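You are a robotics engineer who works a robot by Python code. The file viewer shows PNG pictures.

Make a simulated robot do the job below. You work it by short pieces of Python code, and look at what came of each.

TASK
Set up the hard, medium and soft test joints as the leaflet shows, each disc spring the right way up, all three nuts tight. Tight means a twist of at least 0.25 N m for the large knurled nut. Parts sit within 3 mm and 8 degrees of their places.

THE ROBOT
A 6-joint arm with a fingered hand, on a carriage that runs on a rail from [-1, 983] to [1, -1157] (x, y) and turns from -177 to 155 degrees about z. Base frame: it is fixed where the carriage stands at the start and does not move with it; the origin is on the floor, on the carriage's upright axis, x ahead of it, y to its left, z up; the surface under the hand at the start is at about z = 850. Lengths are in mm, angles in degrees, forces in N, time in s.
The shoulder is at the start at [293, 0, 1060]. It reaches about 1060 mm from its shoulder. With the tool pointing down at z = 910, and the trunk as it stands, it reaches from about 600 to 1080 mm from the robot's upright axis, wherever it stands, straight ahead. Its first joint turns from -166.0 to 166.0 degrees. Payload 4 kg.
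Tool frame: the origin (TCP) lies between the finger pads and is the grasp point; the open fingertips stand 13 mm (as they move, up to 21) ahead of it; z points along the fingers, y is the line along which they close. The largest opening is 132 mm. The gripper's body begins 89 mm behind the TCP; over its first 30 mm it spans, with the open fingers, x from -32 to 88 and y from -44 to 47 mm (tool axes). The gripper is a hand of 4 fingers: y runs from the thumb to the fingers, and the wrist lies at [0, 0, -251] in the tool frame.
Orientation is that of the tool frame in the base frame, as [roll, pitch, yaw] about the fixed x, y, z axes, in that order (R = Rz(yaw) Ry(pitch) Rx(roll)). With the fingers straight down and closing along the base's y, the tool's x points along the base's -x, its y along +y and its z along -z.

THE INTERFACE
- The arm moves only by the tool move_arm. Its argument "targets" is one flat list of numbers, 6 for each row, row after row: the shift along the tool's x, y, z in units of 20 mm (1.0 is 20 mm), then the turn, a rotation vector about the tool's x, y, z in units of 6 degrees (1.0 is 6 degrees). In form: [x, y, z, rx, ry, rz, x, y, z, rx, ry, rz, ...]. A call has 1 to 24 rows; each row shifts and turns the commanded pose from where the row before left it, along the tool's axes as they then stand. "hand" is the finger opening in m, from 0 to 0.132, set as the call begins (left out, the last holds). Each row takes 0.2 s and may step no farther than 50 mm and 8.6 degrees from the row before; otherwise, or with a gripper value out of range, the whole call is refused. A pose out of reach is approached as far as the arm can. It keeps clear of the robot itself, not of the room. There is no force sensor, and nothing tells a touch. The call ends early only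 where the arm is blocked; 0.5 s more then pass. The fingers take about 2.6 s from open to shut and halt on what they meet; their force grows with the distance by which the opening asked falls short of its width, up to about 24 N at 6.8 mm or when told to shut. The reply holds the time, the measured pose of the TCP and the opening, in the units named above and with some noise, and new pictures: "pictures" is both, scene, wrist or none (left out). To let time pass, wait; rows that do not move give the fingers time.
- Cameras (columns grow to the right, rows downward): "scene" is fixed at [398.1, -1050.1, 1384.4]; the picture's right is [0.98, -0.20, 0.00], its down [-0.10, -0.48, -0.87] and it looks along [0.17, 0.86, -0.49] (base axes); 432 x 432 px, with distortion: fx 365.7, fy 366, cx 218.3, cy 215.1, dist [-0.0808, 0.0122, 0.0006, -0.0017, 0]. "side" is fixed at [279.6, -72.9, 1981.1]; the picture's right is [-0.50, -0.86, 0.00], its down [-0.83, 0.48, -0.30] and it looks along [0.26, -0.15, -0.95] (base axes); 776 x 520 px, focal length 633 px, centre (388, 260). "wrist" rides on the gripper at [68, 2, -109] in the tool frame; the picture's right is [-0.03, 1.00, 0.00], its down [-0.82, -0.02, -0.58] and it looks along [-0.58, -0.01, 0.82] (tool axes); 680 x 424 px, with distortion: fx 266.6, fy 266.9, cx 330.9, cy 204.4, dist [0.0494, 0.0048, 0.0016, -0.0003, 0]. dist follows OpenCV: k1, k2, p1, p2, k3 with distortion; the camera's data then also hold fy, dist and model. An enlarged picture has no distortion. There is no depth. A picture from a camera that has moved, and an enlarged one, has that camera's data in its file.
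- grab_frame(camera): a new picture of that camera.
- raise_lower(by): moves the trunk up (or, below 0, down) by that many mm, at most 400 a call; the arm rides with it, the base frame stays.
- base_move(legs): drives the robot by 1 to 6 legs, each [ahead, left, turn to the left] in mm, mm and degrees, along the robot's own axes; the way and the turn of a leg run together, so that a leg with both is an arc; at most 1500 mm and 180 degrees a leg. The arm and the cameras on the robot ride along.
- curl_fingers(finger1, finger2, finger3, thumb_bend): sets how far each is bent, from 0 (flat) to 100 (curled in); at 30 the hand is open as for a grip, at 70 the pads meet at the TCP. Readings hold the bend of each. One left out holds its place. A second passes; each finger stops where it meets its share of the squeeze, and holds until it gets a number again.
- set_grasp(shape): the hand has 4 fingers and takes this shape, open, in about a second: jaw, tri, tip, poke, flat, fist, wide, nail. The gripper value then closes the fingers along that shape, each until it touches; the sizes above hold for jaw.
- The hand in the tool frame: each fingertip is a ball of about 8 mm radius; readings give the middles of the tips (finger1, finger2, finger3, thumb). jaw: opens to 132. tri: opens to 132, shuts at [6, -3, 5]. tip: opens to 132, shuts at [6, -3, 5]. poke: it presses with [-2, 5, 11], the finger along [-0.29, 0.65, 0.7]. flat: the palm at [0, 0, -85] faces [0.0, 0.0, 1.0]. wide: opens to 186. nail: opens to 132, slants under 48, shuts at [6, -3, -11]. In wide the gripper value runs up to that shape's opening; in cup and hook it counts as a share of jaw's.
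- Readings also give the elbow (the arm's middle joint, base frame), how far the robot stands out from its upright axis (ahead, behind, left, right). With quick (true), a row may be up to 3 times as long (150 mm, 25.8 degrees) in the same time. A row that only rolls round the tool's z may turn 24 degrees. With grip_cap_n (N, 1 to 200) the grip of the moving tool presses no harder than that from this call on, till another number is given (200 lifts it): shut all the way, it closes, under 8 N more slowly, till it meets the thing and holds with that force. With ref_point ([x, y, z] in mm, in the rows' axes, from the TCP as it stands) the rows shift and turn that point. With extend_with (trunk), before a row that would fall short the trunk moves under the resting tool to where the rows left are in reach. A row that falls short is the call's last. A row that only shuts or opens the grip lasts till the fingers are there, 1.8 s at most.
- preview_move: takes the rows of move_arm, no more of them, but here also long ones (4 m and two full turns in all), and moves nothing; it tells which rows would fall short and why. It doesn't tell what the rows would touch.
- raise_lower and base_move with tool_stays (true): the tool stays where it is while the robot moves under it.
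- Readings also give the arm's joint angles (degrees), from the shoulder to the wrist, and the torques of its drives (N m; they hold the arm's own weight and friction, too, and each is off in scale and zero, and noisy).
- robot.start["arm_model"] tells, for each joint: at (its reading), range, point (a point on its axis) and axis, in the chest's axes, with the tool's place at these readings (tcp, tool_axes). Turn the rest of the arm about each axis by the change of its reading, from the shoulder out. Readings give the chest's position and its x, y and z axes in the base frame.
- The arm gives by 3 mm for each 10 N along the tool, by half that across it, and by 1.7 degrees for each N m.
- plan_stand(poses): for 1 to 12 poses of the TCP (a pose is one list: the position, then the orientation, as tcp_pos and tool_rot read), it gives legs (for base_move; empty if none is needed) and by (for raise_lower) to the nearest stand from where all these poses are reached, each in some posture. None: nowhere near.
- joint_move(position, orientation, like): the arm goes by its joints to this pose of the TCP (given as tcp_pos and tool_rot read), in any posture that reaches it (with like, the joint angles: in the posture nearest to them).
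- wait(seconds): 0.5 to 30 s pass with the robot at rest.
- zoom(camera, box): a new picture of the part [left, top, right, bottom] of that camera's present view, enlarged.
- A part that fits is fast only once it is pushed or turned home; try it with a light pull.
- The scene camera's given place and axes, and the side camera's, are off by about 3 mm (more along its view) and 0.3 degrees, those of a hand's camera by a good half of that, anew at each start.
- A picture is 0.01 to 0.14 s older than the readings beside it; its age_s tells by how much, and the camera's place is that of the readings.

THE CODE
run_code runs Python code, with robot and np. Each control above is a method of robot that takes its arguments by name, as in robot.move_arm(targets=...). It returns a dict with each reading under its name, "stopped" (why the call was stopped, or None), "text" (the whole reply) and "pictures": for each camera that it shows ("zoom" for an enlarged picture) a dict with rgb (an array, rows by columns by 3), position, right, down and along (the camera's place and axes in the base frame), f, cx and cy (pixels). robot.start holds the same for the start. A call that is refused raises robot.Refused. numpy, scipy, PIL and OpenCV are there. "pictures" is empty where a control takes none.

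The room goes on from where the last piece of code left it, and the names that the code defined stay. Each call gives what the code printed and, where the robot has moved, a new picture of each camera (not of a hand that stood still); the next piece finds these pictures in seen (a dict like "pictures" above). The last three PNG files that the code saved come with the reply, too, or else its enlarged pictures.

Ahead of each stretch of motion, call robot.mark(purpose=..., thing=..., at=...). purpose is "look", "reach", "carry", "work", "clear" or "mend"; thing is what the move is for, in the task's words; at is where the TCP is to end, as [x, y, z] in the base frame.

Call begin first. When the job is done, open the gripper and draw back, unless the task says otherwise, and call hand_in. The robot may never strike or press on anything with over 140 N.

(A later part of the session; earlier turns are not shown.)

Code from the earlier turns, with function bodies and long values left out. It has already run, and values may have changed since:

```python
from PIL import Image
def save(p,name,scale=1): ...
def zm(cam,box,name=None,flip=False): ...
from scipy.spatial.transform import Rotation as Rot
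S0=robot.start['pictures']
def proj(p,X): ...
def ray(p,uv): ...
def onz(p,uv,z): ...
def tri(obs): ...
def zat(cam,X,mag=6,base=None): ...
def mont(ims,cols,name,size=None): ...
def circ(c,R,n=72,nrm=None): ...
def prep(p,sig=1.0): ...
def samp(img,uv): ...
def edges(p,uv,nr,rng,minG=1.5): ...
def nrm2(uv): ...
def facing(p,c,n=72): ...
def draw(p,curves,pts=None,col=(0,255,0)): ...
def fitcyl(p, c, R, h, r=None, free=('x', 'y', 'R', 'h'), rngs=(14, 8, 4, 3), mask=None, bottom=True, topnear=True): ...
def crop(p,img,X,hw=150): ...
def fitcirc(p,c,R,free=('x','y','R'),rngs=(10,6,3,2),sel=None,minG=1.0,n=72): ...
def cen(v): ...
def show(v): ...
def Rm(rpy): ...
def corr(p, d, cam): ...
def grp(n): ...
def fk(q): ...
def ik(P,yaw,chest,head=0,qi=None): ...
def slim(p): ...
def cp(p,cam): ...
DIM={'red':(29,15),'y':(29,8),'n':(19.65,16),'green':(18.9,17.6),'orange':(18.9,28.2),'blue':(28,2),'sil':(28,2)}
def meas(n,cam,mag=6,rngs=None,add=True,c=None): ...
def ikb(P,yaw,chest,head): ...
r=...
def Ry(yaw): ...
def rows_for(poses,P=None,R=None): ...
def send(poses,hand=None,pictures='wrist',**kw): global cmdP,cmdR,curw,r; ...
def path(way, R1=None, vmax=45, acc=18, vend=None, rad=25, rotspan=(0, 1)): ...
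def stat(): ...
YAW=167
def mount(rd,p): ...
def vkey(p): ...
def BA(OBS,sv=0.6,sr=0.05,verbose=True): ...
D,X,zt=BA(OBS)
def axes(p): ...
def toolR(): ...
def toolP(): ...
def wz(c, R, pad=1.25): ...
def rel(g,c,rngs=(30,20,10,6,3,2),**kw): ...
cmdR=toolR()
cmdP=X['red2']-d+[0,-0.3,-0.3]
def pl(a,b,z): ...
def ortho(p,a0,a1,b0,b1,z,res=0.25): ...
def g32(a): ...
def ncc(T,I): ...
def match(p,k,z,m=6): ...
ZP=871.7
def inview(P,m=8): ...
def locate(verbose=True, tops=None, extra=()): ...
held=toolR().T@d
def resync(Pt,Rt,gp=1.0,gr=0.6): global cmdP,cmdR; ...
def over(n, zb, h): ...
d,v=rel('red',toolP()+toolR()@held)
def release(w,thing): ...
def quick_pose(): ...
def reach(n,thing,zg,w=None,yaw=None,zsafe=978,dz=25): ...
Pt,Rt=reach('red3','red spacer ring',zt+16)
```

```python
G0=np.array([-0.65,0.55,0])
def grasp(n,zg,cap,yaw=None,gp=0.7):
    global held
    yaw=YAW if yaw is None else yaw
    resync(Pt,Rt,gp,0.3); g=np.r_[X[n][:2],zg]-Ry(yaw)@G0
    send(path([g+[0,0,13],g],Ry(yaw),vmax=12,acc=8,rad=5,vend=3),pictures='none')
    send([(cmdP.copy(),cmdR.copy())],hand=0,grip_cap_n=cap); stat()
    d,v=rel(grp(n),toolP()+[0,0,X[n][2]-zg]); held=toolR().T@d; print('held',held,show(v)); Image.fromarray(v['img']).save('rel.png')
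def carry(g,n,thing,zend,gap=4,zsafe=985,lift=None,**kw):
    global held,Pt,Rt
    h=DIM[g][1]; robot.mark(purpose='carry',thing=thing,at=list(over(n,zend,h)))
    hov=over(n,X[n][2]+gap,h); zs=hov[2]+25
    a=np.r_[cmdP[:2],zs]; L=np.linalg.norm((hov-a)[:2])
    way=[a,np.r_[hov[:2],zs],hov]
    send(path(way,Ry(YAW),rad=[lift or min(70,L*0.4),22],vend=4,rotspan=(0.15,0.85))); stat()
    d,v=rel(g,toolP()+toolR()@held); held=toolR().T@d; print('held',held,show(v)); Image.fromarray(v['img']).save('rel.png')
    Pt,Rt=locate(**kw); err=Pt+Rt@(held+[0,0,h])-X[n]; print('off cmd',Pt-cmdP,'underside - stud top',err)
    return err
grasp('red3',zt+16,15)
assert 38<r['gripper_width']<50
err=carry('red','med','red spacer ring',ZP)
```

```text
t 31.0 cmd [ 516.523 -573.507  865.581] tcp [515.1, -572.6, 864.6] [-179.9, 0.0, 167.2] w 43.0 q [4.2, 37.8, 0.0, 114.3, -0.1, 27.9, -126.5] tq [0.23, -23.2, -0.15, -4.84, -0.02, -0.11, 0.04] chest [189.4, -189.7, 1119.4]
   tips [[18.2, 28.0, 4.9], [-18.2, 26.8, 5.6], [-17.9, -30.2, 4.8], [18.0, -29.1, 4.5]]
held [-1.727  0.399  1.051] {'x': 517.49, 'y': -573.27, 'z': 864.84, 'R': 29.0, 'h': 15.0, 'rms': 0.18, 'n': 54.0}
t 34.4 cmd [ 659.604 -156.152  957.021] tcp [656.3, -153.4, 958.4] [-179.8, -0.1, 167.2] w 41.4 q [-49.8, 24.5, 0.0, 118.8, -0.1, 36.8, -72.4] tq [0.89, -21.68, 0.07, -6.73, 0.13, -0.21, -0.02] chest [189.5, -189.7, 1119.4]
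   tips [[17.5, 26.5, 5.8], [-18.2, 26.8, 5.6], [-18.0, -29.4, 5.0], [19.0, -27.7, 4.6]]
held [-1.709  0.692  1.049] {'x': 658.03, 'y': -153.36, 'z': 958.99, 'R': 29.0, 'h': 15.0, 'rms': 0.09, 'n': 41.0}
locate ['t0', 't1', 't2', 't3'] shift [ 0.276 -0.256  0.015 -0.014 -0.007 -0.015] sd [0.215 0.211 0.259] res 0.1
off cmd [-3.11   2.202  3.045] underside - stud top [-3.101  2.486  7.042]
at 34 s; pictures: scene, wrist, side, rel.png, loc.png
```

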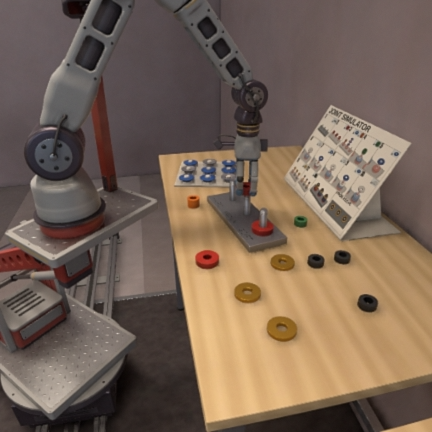

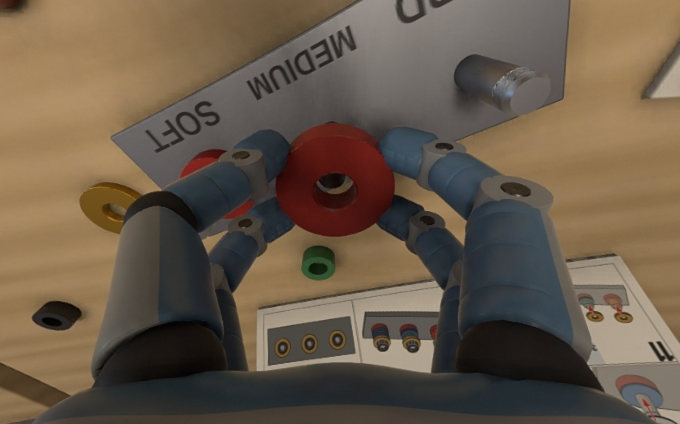

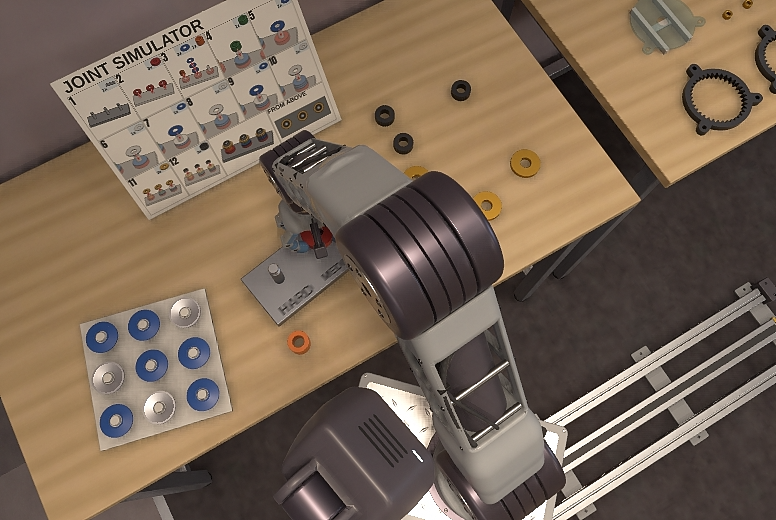

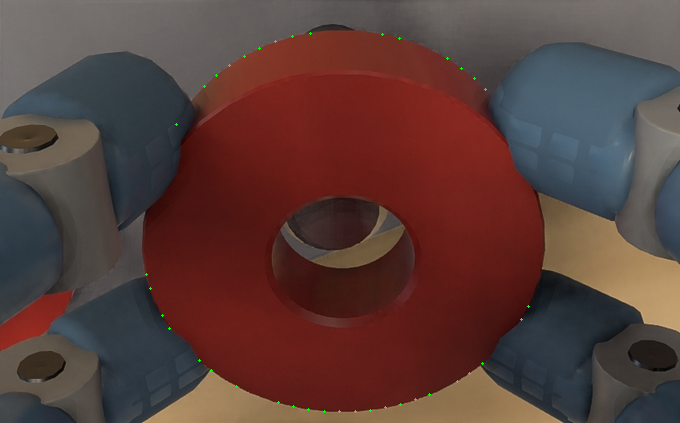

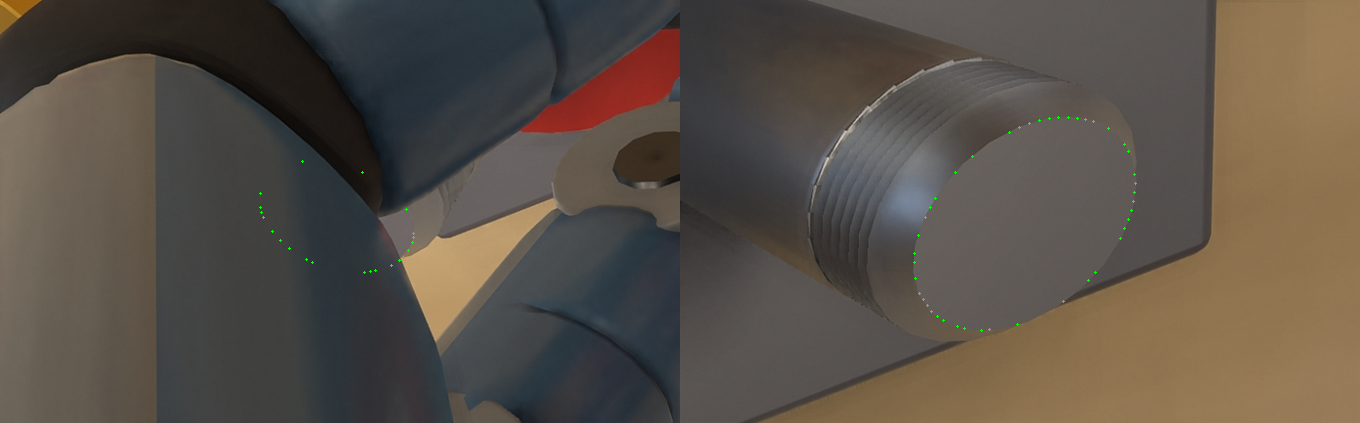

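```python
def align(g,n,gap=0.8,tol=1.2,tries=3,gain=0.75,**kw):
    global Pt,Rt,cmdP
    h=DIM[g][1]; err=Pt+Rt@(held+[0,0,h])-X[n]
    for i in range(tries):
        if np.linalg.norm(err[:2])<tol: break
        dz=min(0,gap+(0.8 if np.linalg.norm(err[:2])>2.5 else 0)-err[2]) if err[2]>0 else gap-err[2]
        dv=np.r_[-gain*err[:2],dz*0.8]; tgt=over(n,X[n][2]+err[2]+dz,h)
        cmdP=tgt-dv; n_=max(1,int(np.ceil(np.linalg.norm(dv)/4)))
        send([(cmdP+dv*(k+1)/n_,cmdR) for k in range(n_)])
        Pt,Rt=locate(**kw); err=Pt+Rt@(held+[0,0,h])-X[n]; print('  moved',dv,'-> underside - stud top',err,r['tool_rot'])
    return err
def slide(g,n,zend,vmax=12,**kw):
    global Pt,Rt,cmdP,held
    h=DIM[g][1]; err=Pt+Rt@(held+[0,0,h])-X[n]
    cmdP=over(n,X[n][2]+err[2],h)+np.r_[0.6*err[:2],0]
    z0=X[n][2]+err[2]; zs=list(np.arange(z0-3,X[n][2]-7.5,-3.5)); zs=[z for z in zs if z>zend+1] 
    ps=[(over(n,z,h),cmdR) for z in zs]
    keep=cmdP; cmdP=ps[-1][0] if ps else cmdP; ps+=path([over(n,zend,h)],cmdR,vmax=vmax,acc=7,vend=3); cmdP=keep
    send(ps); stat()
    Pt,Rt=locate(**kw); d,v=rel(g,toolP()+toolR()@held); h2=toolR().T@d; Image.fromarray(v['img']).save('rel.png')
    e=Pt+Rt@(h2+[0,0,h])-np.r_[X[n][:2],zend]; print('held',h2,'slip',h2-held,'underside - aim',e)
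    return e
err=align('red','med',tops=[])
if np.linalg.norm(err[:2])<1.3: e=slide('red','med',ZP+0.3,tops=[])
```

```text
locate ['t0', 't1', 't2', 't3'] shift [-0.091  0.767 -0.208  0.016  0.001  0.029] sd [0.208 0.209 0.252] res 0.2
  moved [ 2.326 -1.865 -4.354] -> underside - stud top [-0.185  0.746  1.142] [-179.9, 0.0, 167.2]
t 37.6 cmd [ 659.556 -156.441  888.049] tcp [659.0, -156.4, 886.5] [-179.9, 0.0, 167.2] w 41.4 q [-49.4, 32.8, 0.0, 119.8, -0.1, 27.4, -72.8] tq [0.05, -22.87, -0.31, -5.04, -0.12, -0.26, 0.05] chest [189.4, -189.7, 1119.5]
   tips [[17.5, 26.5, 5.8], [-18.2, 26.8, 5.6], [-18.0, -29.4, 5.0], [19.0, -27.7, 4.6]]
locate ['t0', 't1', 't2', 't3'] shift [ 0.745  1.571  0.563  0.007 -0.008 -0.026] sd [0.154 0.145 0.212] res 0.4
held [-1.759  0.728  1.103] slip [-0.051  0.036  0.054] underside - aim [ 0.457 -0.367 -0.708]
at 38 s; pictures: scene, wrist, side, rel.png
```

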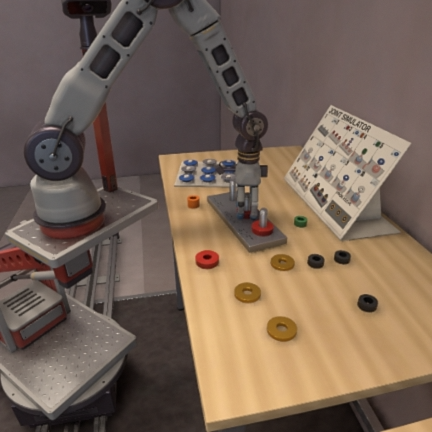

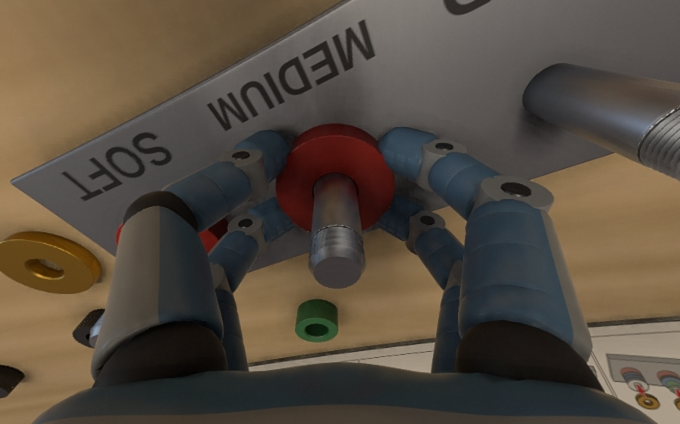

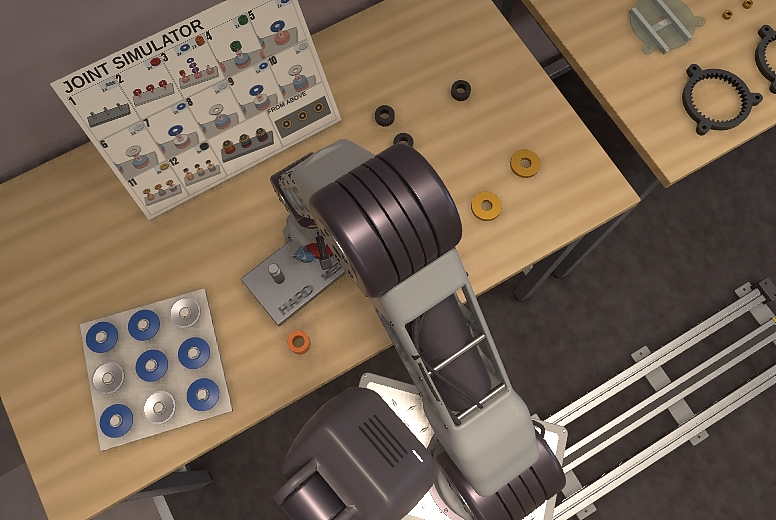

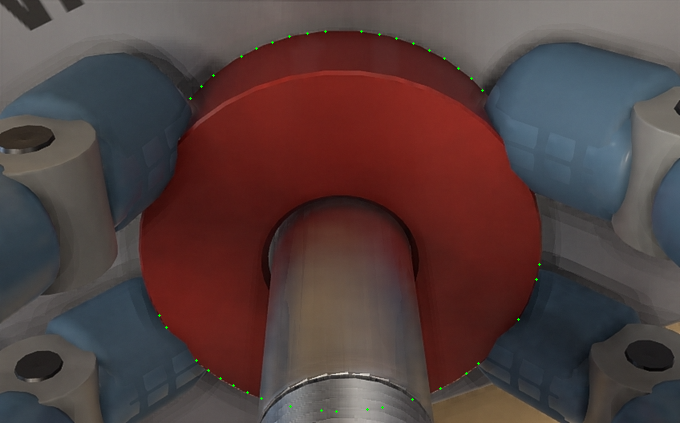

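```python
resync(Pt,Rt,0.3,0.7)
release(64,'red spacer ring')
Pt,Rt=reach('red1','red spacer ring',zt+16)
assert np.linalg.norm(Pt-cmdP)<6
grasp('red1',zt+16,15)
assert 38<r['gripper_width']<50
err=carry('red','hard','red spacer ring',ZP,tops=[])
```

```text
t 41.7 cmd [ 514.743 -334.17   890.581] tcp [516.7, -335.7, 887.9] [-179.9, -0.1, 167.2] w 64.4 q [-21.3, 24.5, 0.0, 138.9, -0.1, 16.7, -101.0] tq [0.41, -17.68, -0.38, -4.02, -0.06, -0.17, 0.08] chest [189.4, -189.6, 1119.5]
   tips [[17.3, 39.9, 4.9], [-17.7, 40.0, 5.1], [-18.3, -40.1, 5.0], [19.1, -40.4, 4.6]]
by part [ 1.466 -2.267 -1.663] by readings [ 1.551 -1.766 -1.775] {'x': 514.42, 'y': -333.91, 'z': 865.38, 'R': 29.0, 'h': 15.0, 'rms': 0.19, 'n': 48.0}
t 44.2 cmd [ 513.986 -334.56   865.581] tcp [512.8, -332.9, 864.8] [-179.9, 0.0, 167.2] w 45.2 q [-21.6, 28.0, 0.0, 139.7, -0.1, 12.3, -100.7] tq [0.78, -17.29, -0.35, -2.86, -0.01, -0.26, 0.01] chest [189.4, -189.6, 1119.5]
   tips [[18.1, 27.1, 5.1], [-18.1, 29.7, 4.7], [-17.9, -31.8, 5.3], [18.6, -31.1, 5.3]]
held [-2.12  -0.41   0.879] {'x': 514.59, 'y': -334.24, 'z': 864.5, 'R': 29.0, 'h': 15.0, 'rms': 0.17, 'n': 53.0}
t 47.0 cmd [641.477 -56.908 956.849] tcp [639.0, -54.3, 955.4] [-179.8, -0.1, 167.2] w 41.6 q [-62.1, 25.3, 0.0, 118.6, -0.1, 36.3, -60.2] tq [0.96, -21.65, -0.43, -6.55, 0.04, -0.24, -0.03] chest [189.4, -189.7, 1119.5]
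   tips [[18.0, 27.4, 4.9], [-18.4, 27.8, 4.7], [-17.9, -29.4, 4.8], [19.5, -28.2, 5.1]]
held [-2.255  0.392  0.274] {'x': 642.29, 'y': -54.31, 'z': 954.5, 'R': 29.0, 'h': 15.0, 'rms': 0.17, 'n': 44.0}
locate ['t0', 't1', 't2', 't3', 't4', 't5'] shift [ 0.067 -0.508  0.471 -0.033 -0.013 -0.052] sd [0.216 0.177 0.272] res 0.4
off cmd [-1.393  2.085 -1.579] underside - stud top [-1.103  2.841  3.023]
at 47 s; pictures: scene, wrist, side, rel.png
```

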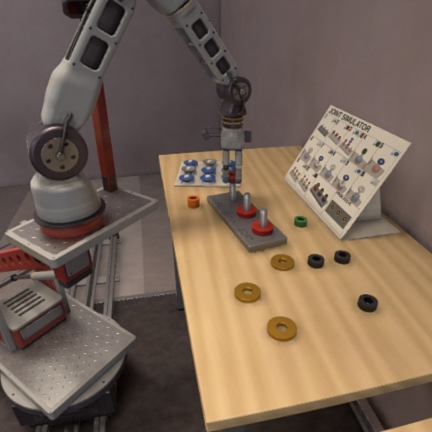

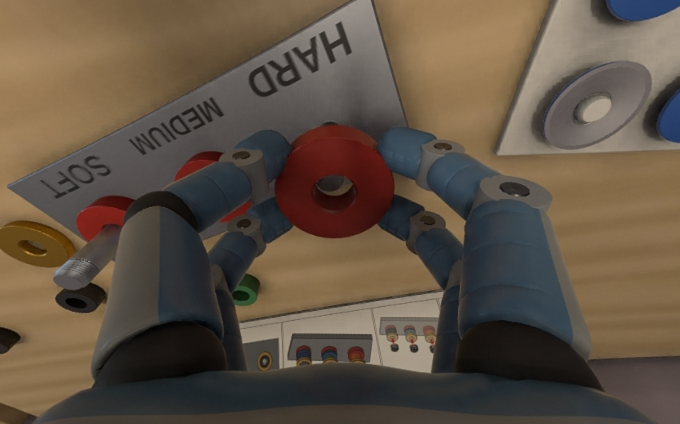

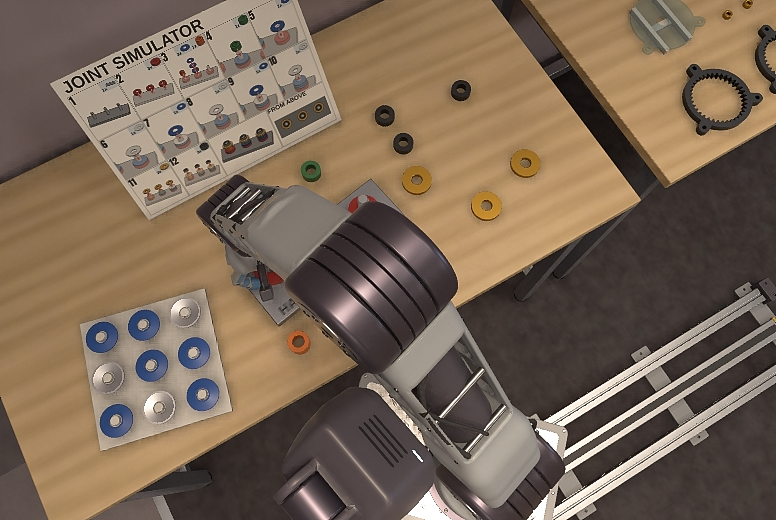

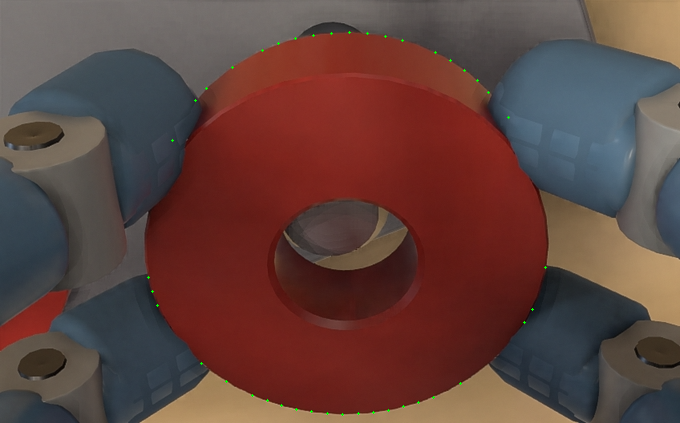

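```python
err=align('red','hard',tops=[])
if np.linalg.norm(err[:2])<1.3: e=slide('red','hard',ZP+0.6,tops=[])
```

```text
locate ['t0', 't1', 't2', 't3', 't4', 't5'] shift [ 0.85   0.618 -0.513 -0.007 -0.009  0.059] sd [0.209 0.164 0.246] res 0.4
  moved [ 0.828 -2.131 -1.138] -> underside - stud top [0.263 0.076 2.215] [-179.9, 0.0, 167.1]
t 49.7 cmd [641.165 -57.659 887.574] tcp [640.1, -57.8, 887.7] [-179.9, -0.1, 167.2] w 41.6 q [-61.6, 32.7, 0.0, 119.9, 0.1, 27.4, -60.8] tq [0.95, -22.2, -0.4, -4.79, -0.16, 0.05, 0.03] chest [189.5, -189.7, 1119.5]
   tips [[18.0, 27.4, 4.9], [-18.4, 27.8, 4.7], [-17.9, -29.4, 4.8], [19.3, -26.3, 4.8]]
locate ['t2', 't3', 't4', 't5'] shift [ 0.463  0.472 -0.535 -0.004 -0.008  0.065] sd [0.16  0.14  0.204] res 0.5
held [-2.328  0.554  0.401] slip [-0.073  0.162  0.127] underside - aim [ 0.122 -0.472  0.631]
at 50 s; pictures: scene, wrist, side, rel.png
```

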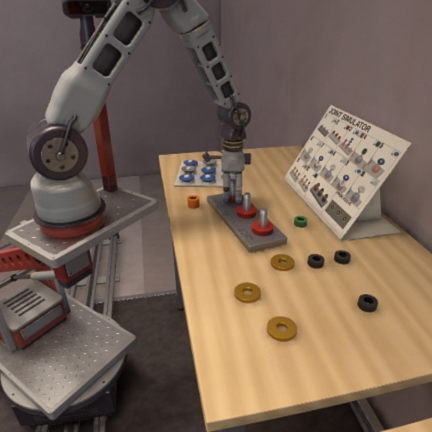

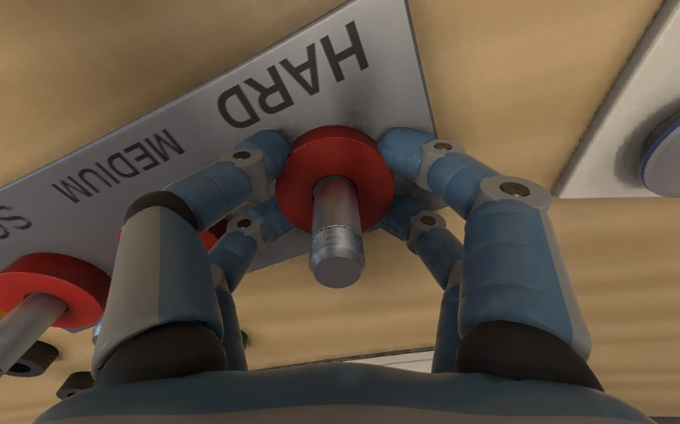

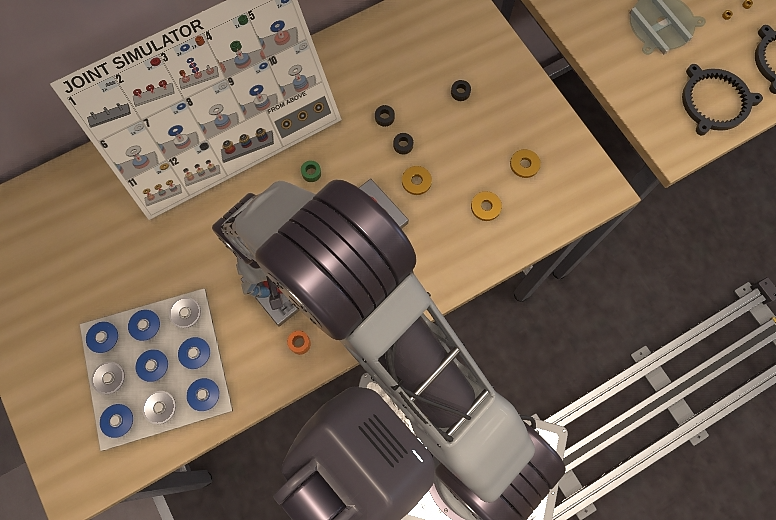

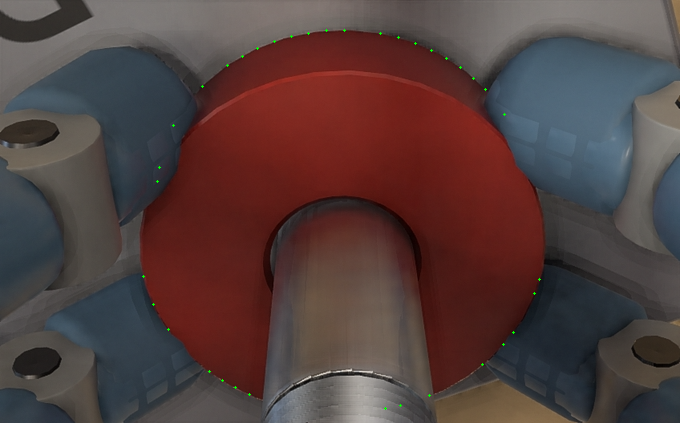

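```python
TAIL=np.array([1,3.5,9,19,32]+[50]*200)
def path(way,R1=None,vmax=45,acc=18,vend=None,rad=25,rotspan=(0,1)):
    W=[cmdP.copy()]+[np.asarray(w,float) for w in way]; W=[W[0]]+[b for a,b in zip(W,W[1:]) if np.linalg.norm(b-a)>1e-6]; pts=[W[0]]
    for i in range(1,len(W)-1):
        a,b,c=W[i-1],W[i],W[i+1]; la,lc=np.linalg.norm(b-a),np.linalg.norm(c-b)
        rr=rad[i-1] if hasattr(rad,'__len__') else rad
        p0=b+(a-b)/la*min(rr,la*(0.5 if i>1 else 1)); p2=b+(c-b)/lc*min(rr,lc*(0.5 if i<len(W)-2 else 1))
        for t in np.linspace(0,1,12): pts.append((1-t)**2*p0+2*t*(1-t)*b+t*t*p2)
    pts.append(W[-1]); pts=np.array(pts); s=np.r_[0,np.cumsum(np.linalg.norm(np.diff(pts,axis=0),axis=1))]; L=s[-1]
    R1=cmdR if R1 is None else R1; rv=Rot.from_matrix(cmdR.T@R1).as_rotvec(); ang=np.degrees(np.linalg.norm(rv))
    n=1
    while True:
        k=np.arange(n); v=np.minimum(vmax,np.minimum(acc*(k+0.7),TAIL[n-1-k]))
        if v.sum()>=L:
            ss=np.cumsum(v)/v.sum(); u=np.clip((ss-rotspan[0])/(rotspan[1]-rotspan[0]),0,1)
            if ang*np.diff(np.r_[0,u]).max()<=8.3: break
        n+=1
    return [(np.array([np.interp(a*L,s,pts[:,j]) for j in range(3)]),cmdR@Rot.from_rotvec(rv*b).as_matrix()) for a,b in zip(ss,u)]
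G0=np.array([-1.0,0.5,0])
resync(Pt,Rt,0.3,0.3)
release(60,'red spacer ring')
Pt,Rt=reach('orange','orange sleeve',zt+21,dz=28,zsafe=968)
```

```text
t 52.3 cmd [523.168 -34.681 898.581] tcp [627.8, -56.9, 970.1] [-179.9, 0.0, 167.2] w 60.9 q [-62.3, 22.3, 0.0, 120.4, 0.0, 37.3, -60.0] tq [0.78, -18.62, 0.1, -6.29, 0.12, -0.05, 0.02] chest [189.4, -189.6, 1119.5]
   tips [[18.2, 38.0, 5.0], [-18.0, 37.7, 5.0], [-17.6, -38.5, 5.3], [17.6, -38.1, 4.7]]
by part [103.853 -21.753  71.662] by readings [104.243 -21.986  71.59 ] {'x': 523.17, 'y': -34.68, 'z': 877.78, 'R': 18.9, 'h': 28.2, 'rms': 0.0, 'n': 3.0}
at 52 s; pictures: scene, wrist, side, rel.png
```

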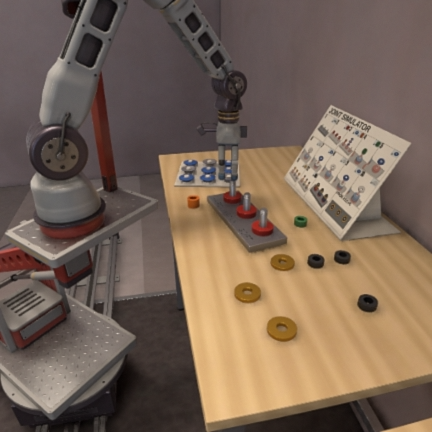

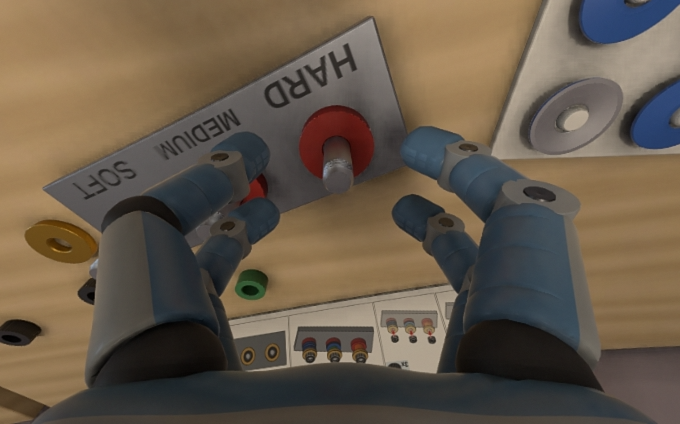

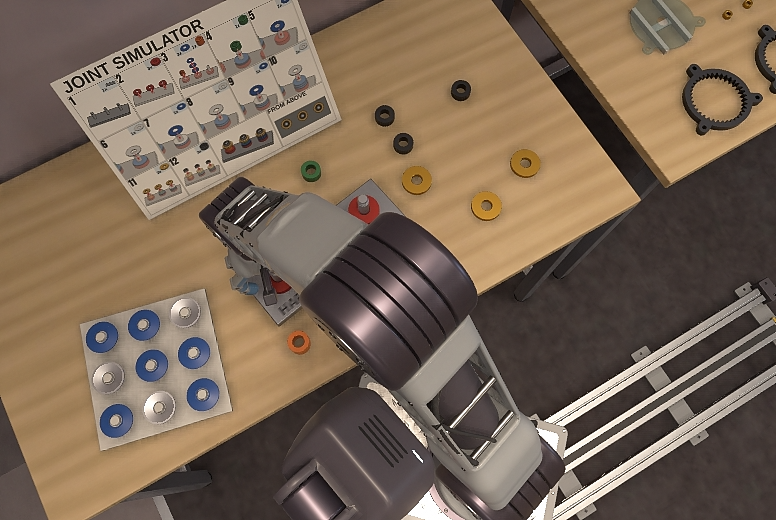

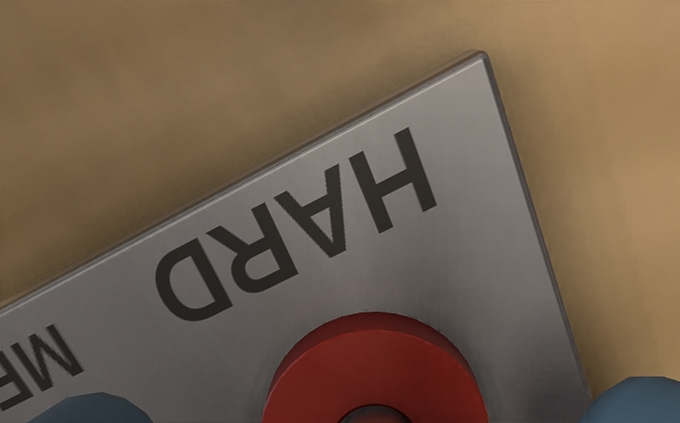

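```python
print(r['text'])
Pt,Rt=locate(tops=[]); print(Pt)
cmdP=Pt.copy()
g=np.r_[X['orange'][:2],zt+21]
ps=path([np.r_[g[:2],968],g+[0,0,28]],Ry(YAW),rad=45)
print(robot.preview_move(targets=[float(v) for v in np.concatenate(rows_for(ps))])['text'])
print([p[0].round(0) for p in ps])
```

```text
time: 52.3
tcp_pos: [627.8, -56.9, 970.1]
tool_rot: [-179.9, 0.0, 167.2]
gripper_width: 60.9
shape: jaw
bend: [52.0, 52.0, 52.0, 51.0]
fingertips: [[18.2, 38.0, 5.0], [-18.0, 37.7, 5.0], [-17.6, -38.5, 5.3], [17.6, -38.1, 4.7]]
joint angles: [-62.3, 22.3, 0.0, 120.4, 0.0, 37.3, -60.0]
joint torques: [0.78, -18.62, 0.1, -6.29, 0.12, -0.05, 0.02]
elbow: [380.7, -132.0, 1496.2]
out of reach, approached as far as the arm can: row 4 (row 4: the arm would meet the robot's body; short by 25.0 mm and 0.0 degrees)
joints allow a turn about the tool's z of: [230.0, -110.0]
trunk travel left (down, up): [-435.0, 193.0]
robot x, y, heading: [-2.0, 2.2, -45.4]
stands out: [1078.0, 955.0, 946.0, 1068.0]
chest position: [189.4, -189.6, 1119.5]
chest axes: [[0.7039, -0.7103, 0.0], [0.7103, 0.7039, 0.0], [0.0, 0.0, 1.0]]
locate ['t0', 't1', 't2', 't3', 't4', 't5'] shift [ 0.322 -0.513  0.399 -0.007  0.     0.019] sd [0.219 0.175 0.252] res 0.3
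[627.349 -56.938 970.644]
would fall short: row 1, 2, 3, 4, 5 (row 1: the arm would meet the robot's body; short by 10.0 mm and 0.0 degrees; the last pose is in reach with the trunk moved by 50.0 mm; with extend_with the robot looks for a place from which the rows are in reach)
fingertips at the last pose, as now bent (base frame): [[514.0, 9.0, 892.0], [549.0, 1.0, 892.0], [532.0, -74.0, 892.0], [497.0, -65.0, 892.0]]
[array([617., -55., 970.]), array([593., -50., 970.]), array([558., -42., 968.]), array([529., -36., 950.]), array([523., -35., 925.]), array([523., -35., 909.]), array([523., -35., 902.]), array([523., -35., 899.]), array([523., -35., 899.])]
at 52 s; pictures: scene, wrist, side, 278_zoom.png, 279_zoom.png, 280_zoom.png
```

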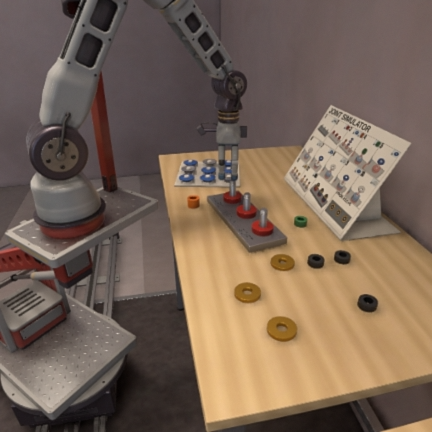

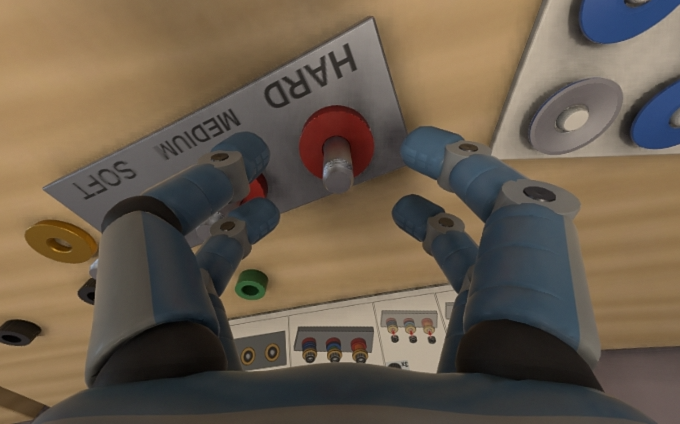

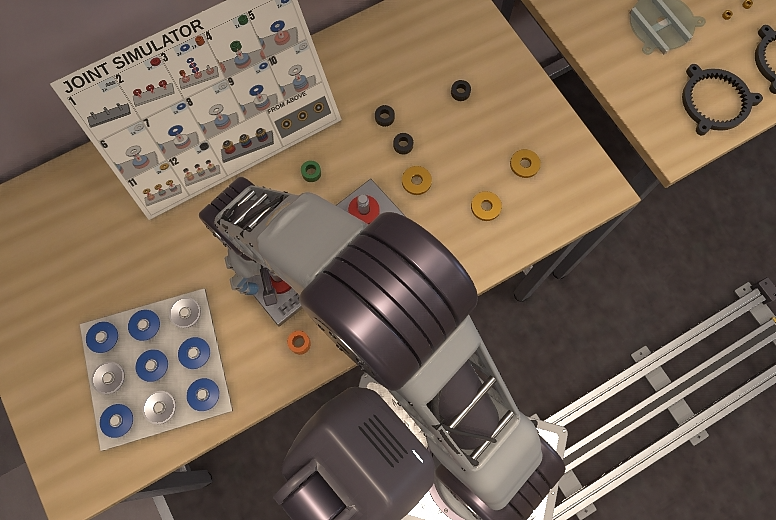

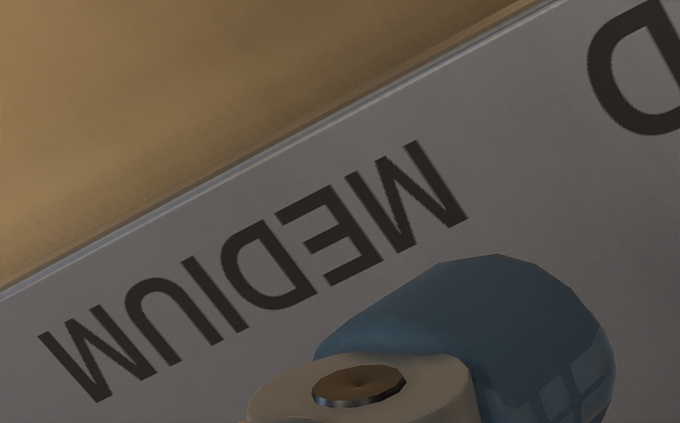

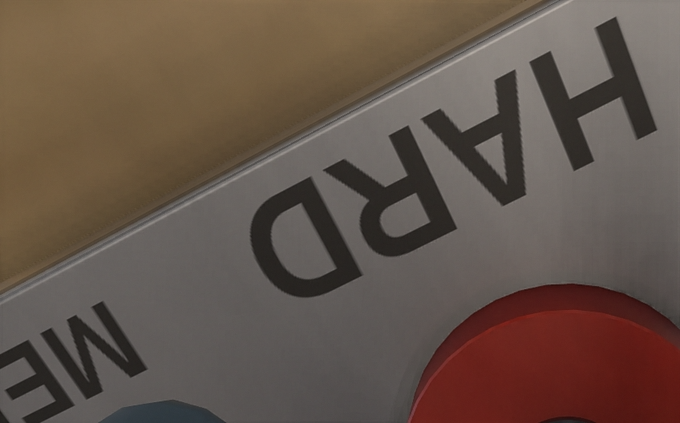

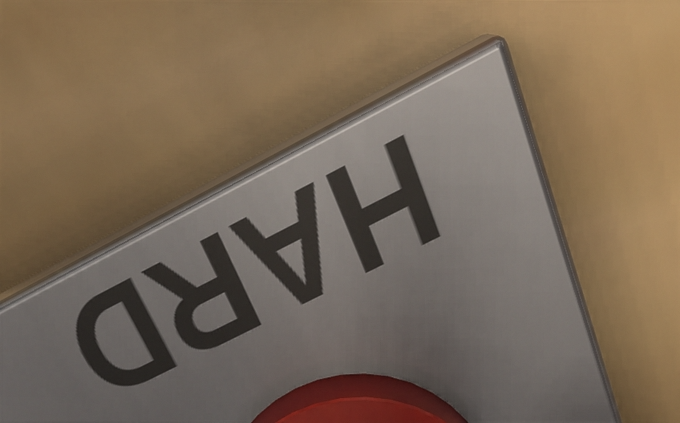

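```python
print('head',tri([(S0['scene'],(110,20)),(S0['side'],(225,505))]))
poses=[[*X[n][:2],z,180,0,167] for n,z in [('orange',870),('orange',975),('s6',875),('s0',875),('s2',875),('s2',960),('s6',960),('s3',920),('n3',866),('hard',985),('soft',900),('y2',864)]]
print(robot.plan_stand(poses=poses)['text'].split('\n')[:3])
cur=(-2.0,2.2,-45.4)
def virt(P,yaw,st):
    y0,hd=st; Pl=Rm([0,0,hd]).T@(np.asarray(P,float)-[0,y0,0]); return Rm([0,0,cur[2]])@Pl+[cur[0],cur[1],0], Ry(yaw-hd+cur[2])
def tour():
    T=[]
    for n,z in [('orange',870),('s6',875),('s7',875),('s4',875),('s0',875),('s3',875),('s1',875),('s2',875),('s5',875),('s8',875)]:
        T+=[np.r_[X[n][:2],985],np.r_[X[n][:2],z]]
    T+=[np.r_[X['hard'][:2],990],np.r_[X['n3'][:2],866],np.r_[X['y2'][:2],863]]
    return T
for st in [(-110,-20),(-150,-15),(-200,0),(-230,0),(-250,10),(-280,20),(-330,30),(-380,45)]:
    ps=[virt(P,167,st) for P in tour()]
    try:
        t=robot.preview_move(targets=[float(v) for v in np.concatenate(rows_for(ps))])['text']; print(st,t.split('\n')[0][:330])
    except robot.Refused as e: print(st,'refused',e)
```

```text
head (array([ 323.344,   72.903, 1379.435]), [5.594356567253436, 5.594356567253479])
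['legs: [[0.0, 0.0, 30.0]]', 'by: -300.0']
(-110, -20) would fall short: row 3, 4, 5, 6, 7, 8, 9, 10, 11, 12, 13, 14, 15, 16, 17, 18, 19 (row 3: the arm would meet the robot's body; short by 129.0 mm and 0.0 degrees; another posture of the arm reaches the last pose; with extend_with the robot looks for a place from which the rows are in reach)
(-150, -15) would fall short: row 3, 4, 5, 9, 11, 12 (row 3: the arm would meet the robot's body; short by 103.0 mm and 0.0 degrees; another posture of the arm reaches the last pose; with extend_with the robot looks for a place from which the rows are in reach)
(-200, 0) would fall short: row 2 (row 2: joint 3 at its end (1 is at the shoulder); short by 58.0 mm and 0.0 degrees; another posture of the arm reaches the last pose; with extend_with the robot looks for a place from which the rows are in reach)
(-230, 0) every row is in reach
(-250, 10) would fall short: row 2 (row 2: joint 3 at its end (1 is at the shoulder); short by 48.0 mm and 0.0 degrees; another posture of the arm reaches the last pose; with extend_with the robot looks for a place from which the rows are in reach)
(-280, 20) every row is in reach
(-330, 30) every row is in reach
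(-380, 45) every row is in reach
at 52 s; pictures: scene, wrist, side
```

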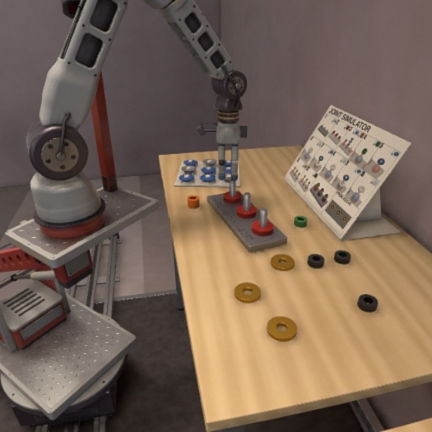

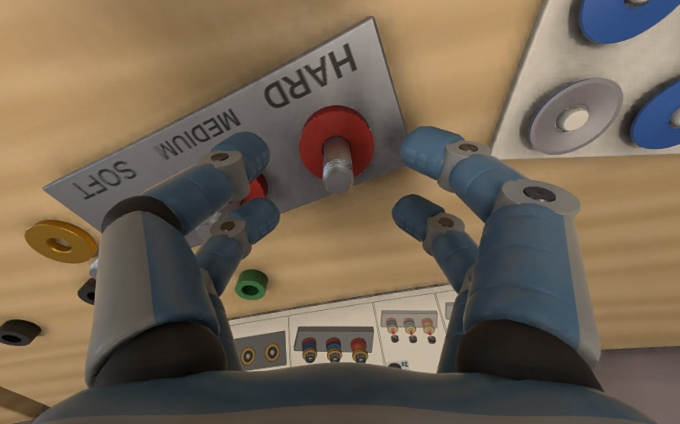

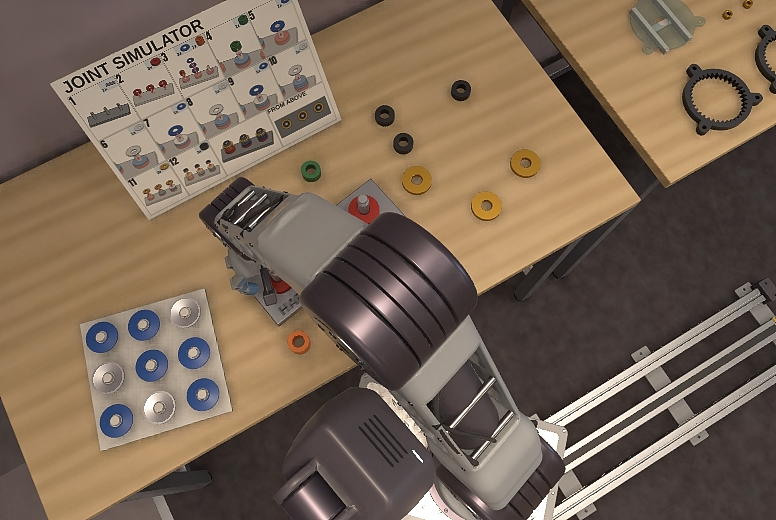

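```python
st=(-255,0)
T=[]
for n in ['s6','s7','s4','s0','s3','s1','s2','s5','s8']:
    a=np.r_[X[n][:2],960]; b=np.r_[X['soft'][:2],990]
    T=[b,(a+b)/2,a*0.75+b*0.25,a,np.r_[X[n][:2],875],a,np.r_[X['orange'][:2],970],np.r_[X['orange'][:2],868]]
    ps=[virt(P,167,st) for P in T]
    print(n,robot.preview_move(targets=[float(v) for v in np.concatenate(rows_for(ps))])['text'].split('\n')[0][:200])
robot.mark(purpose='reach',thing='disc spring',at=[*X['s6'][:2],874])
r=robot.base_move(legs=[[103.8,-248,45.4]]); print(r['text'])
```

```text
s6 every row is in reach
s7 every row is in reach
s4 every row is in reach
s0 every row is in reach
s3 every row is in reach
s1 every row is in reach
s2 every row is in reach
s5 every row is in reach
s8 every row is in reach
time: 54.7
tcp_pos: [488.4, 132.0, 970.4]
tool_rot: [180.0, 0.0, -148.6]
gripper_width: 60.9
shape: jaw
bend: [52.0, 52.0, 52.0, 51.0]
fingertips: [[18.2, 38.0, 5.0], [-18.0, 37.7, 5.0], [-17.6, -38.5, 5.3], [17.6, -38.1, 4.7]]
joint angles: [-62.3, 22.3, 0.0, 120.3, -0.1, 37.4, -60.0]
joint torques: [0.08, -19.51, -0.23, -6.11, 0.12, -0.07, 0.0]
elbow: [362.4, -97.9, 1495.8]
trunk travel left (down, up): [-435.0, 193.0]
robot x, y, heading: [-1.5, -264.8, -0.9]
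stands out: [543.0, 300.0, 1481.0, 1123.0]
chest position: [268.3, -269.7, 1119.7]
chest axes: [[0.9999, -0.0165, -0.0001], [0.0165, 0.9999, 0.0], [0.0001, 0.0, 1.0]]
at 55 s; pictures: scene, wrist, side
```

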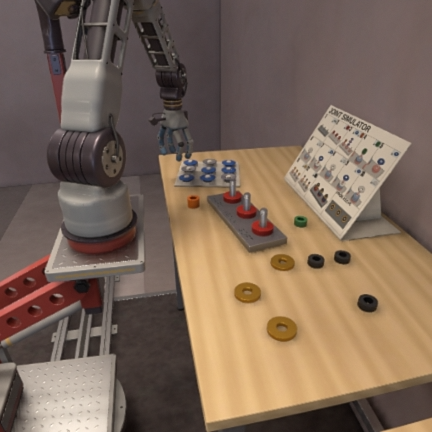

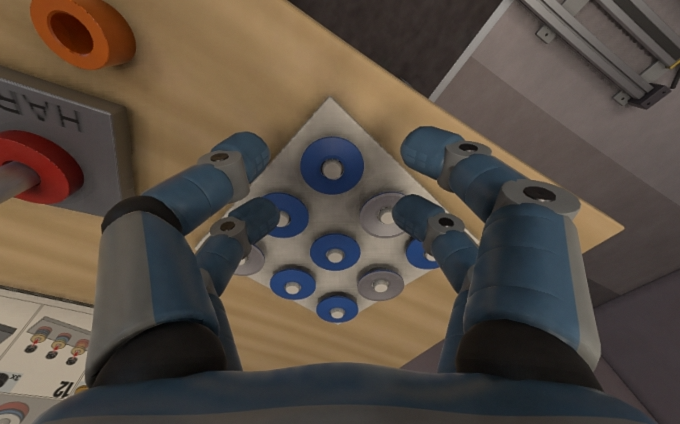

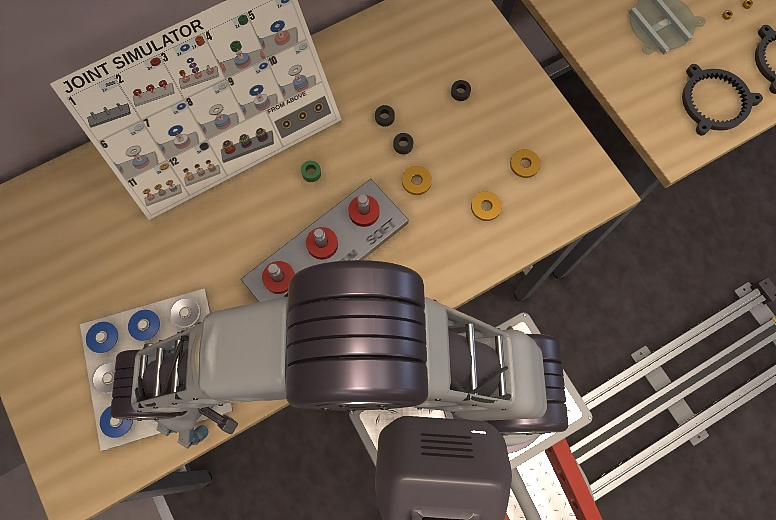

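```python
cur=tuple(r['robot x, y, heading'])
curw=seen['wrist']
_send=send
def send(poses,hand=None,pictures='wrist',**kw):
    if len(poses)>2 and np.linalg.norm(poses[-1][0]-cmdP)>60:
        t=robot.preview_move(targets=[float(v) for v in np.concatenate(rows_for(poses[:24]))])['text'].split('\n')[0]
        if 'every row is in reach' not in t: raise RuntimeError(t)
    out=_send(poses,hand,pictures,**kw)
    if 'out of reach' in out['text']: print(out['text']); raise RuntimeError('short')
    return out
d,v=rel('blue',X['s6']); print(d,show(v)); Pt=X['s6']-d; print(Pt,quick_pose()[0],Rot.from_matrix(toolR()).as_euler('xyz',degrees=True))
ims=[v['img']]
for n in ['s4','s1','s5','s2']:
    d,v=rel(grp(n),X[n],rngs=(14,10,6,3,2)); print(n,Pt+d-X[n],show(v)); ims.append(v['img'])
cmdP=Pt.copy(); cmdR=toolR()
g=np.r_[X['s6'][:2],X['s6'][2]+4]
send(path([g+[0,0,60],g+[0,0,22]],Ry(YAW),rad=40,rotspan=(0,0.9)),hand=58); stat()
d,v=rel('blue',X['s6']); Pt=X['s6']-d; Rt=toolR(); print(Pt-cmdP,quick_pose()[0]-cmdP,show(v)); ims.append(v['img'])
mont(ims,3,'a.png',size=(500,312))
```

```text
[  36.521   20.539 -102.991] {'x': 525.43, 'y': 152.88, 'z': 868.79, 'R': 28.0, 'h': 2.0, 'rms': 0.41, 'n': 50.0}
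[488.614 130.051 972.952] [488.655 132.171 971.092] [ 179.985   -0.013 -148.628]
s4 [-1.028 -0.707  1.911] {'x': 614.38, 'y': 208.3, 'z': 870.7, 'R': 28.0, 'h': 2.0, 'rms': 0.08, 'n': 61.0}
s1 [ 7.51   3.773 -4.878] {'x': 640.24, 'y': 289.23, 'z': 866.92, 'R': 28.0, 'h': 2.0, 'rms': 0.35, 'n': 34.0}
s5 [-1.226 -0.844  2.069] {'x': 687.21, 'y': 191.27, 'z': 870.86, 'R': 28.0, 'h': 2.0, 'rms': 0.07, 'n': 65.0}
s2 [-0.906 -0.741  1.874] {'x': 704.38, 'y': 264.37, 'z': 870.67, 'R': 28.0, 'h': 2.0, 'rms': 0.1, 'n': 55.0}
t 57.3 cmd [525.135 150.59  895.962] tcp [525.6, 152.2, 892.9] [-179.9, 0.0, 167.1] w 58.0 q [-59.6, 33.9, 0.0, 115.7, -0.1, 30.4, -18.4] tq [0.76, -22.7, -0.21, -5.24, 0.03, -0.12, -0.05] chest [268.2, -270.0, 1119.8]
   tips [[17.8, 36.7, 4.5], [-18.4, 36.6, 4.8], [-17.9, -36.2, 5.0], [18.1, -36.8, 3.9]]
[-0.298  1.074 -0.672] [ 0.183  1.372 -2.682] {'x': 525.33, 'y': 150.65, 'z': 868.33, 'R': 28.0, 'h': 2.0, 'rms': 0.48, 'n': 44.0}
at 57 s; pictures: scene, wrist, side, a.png
```

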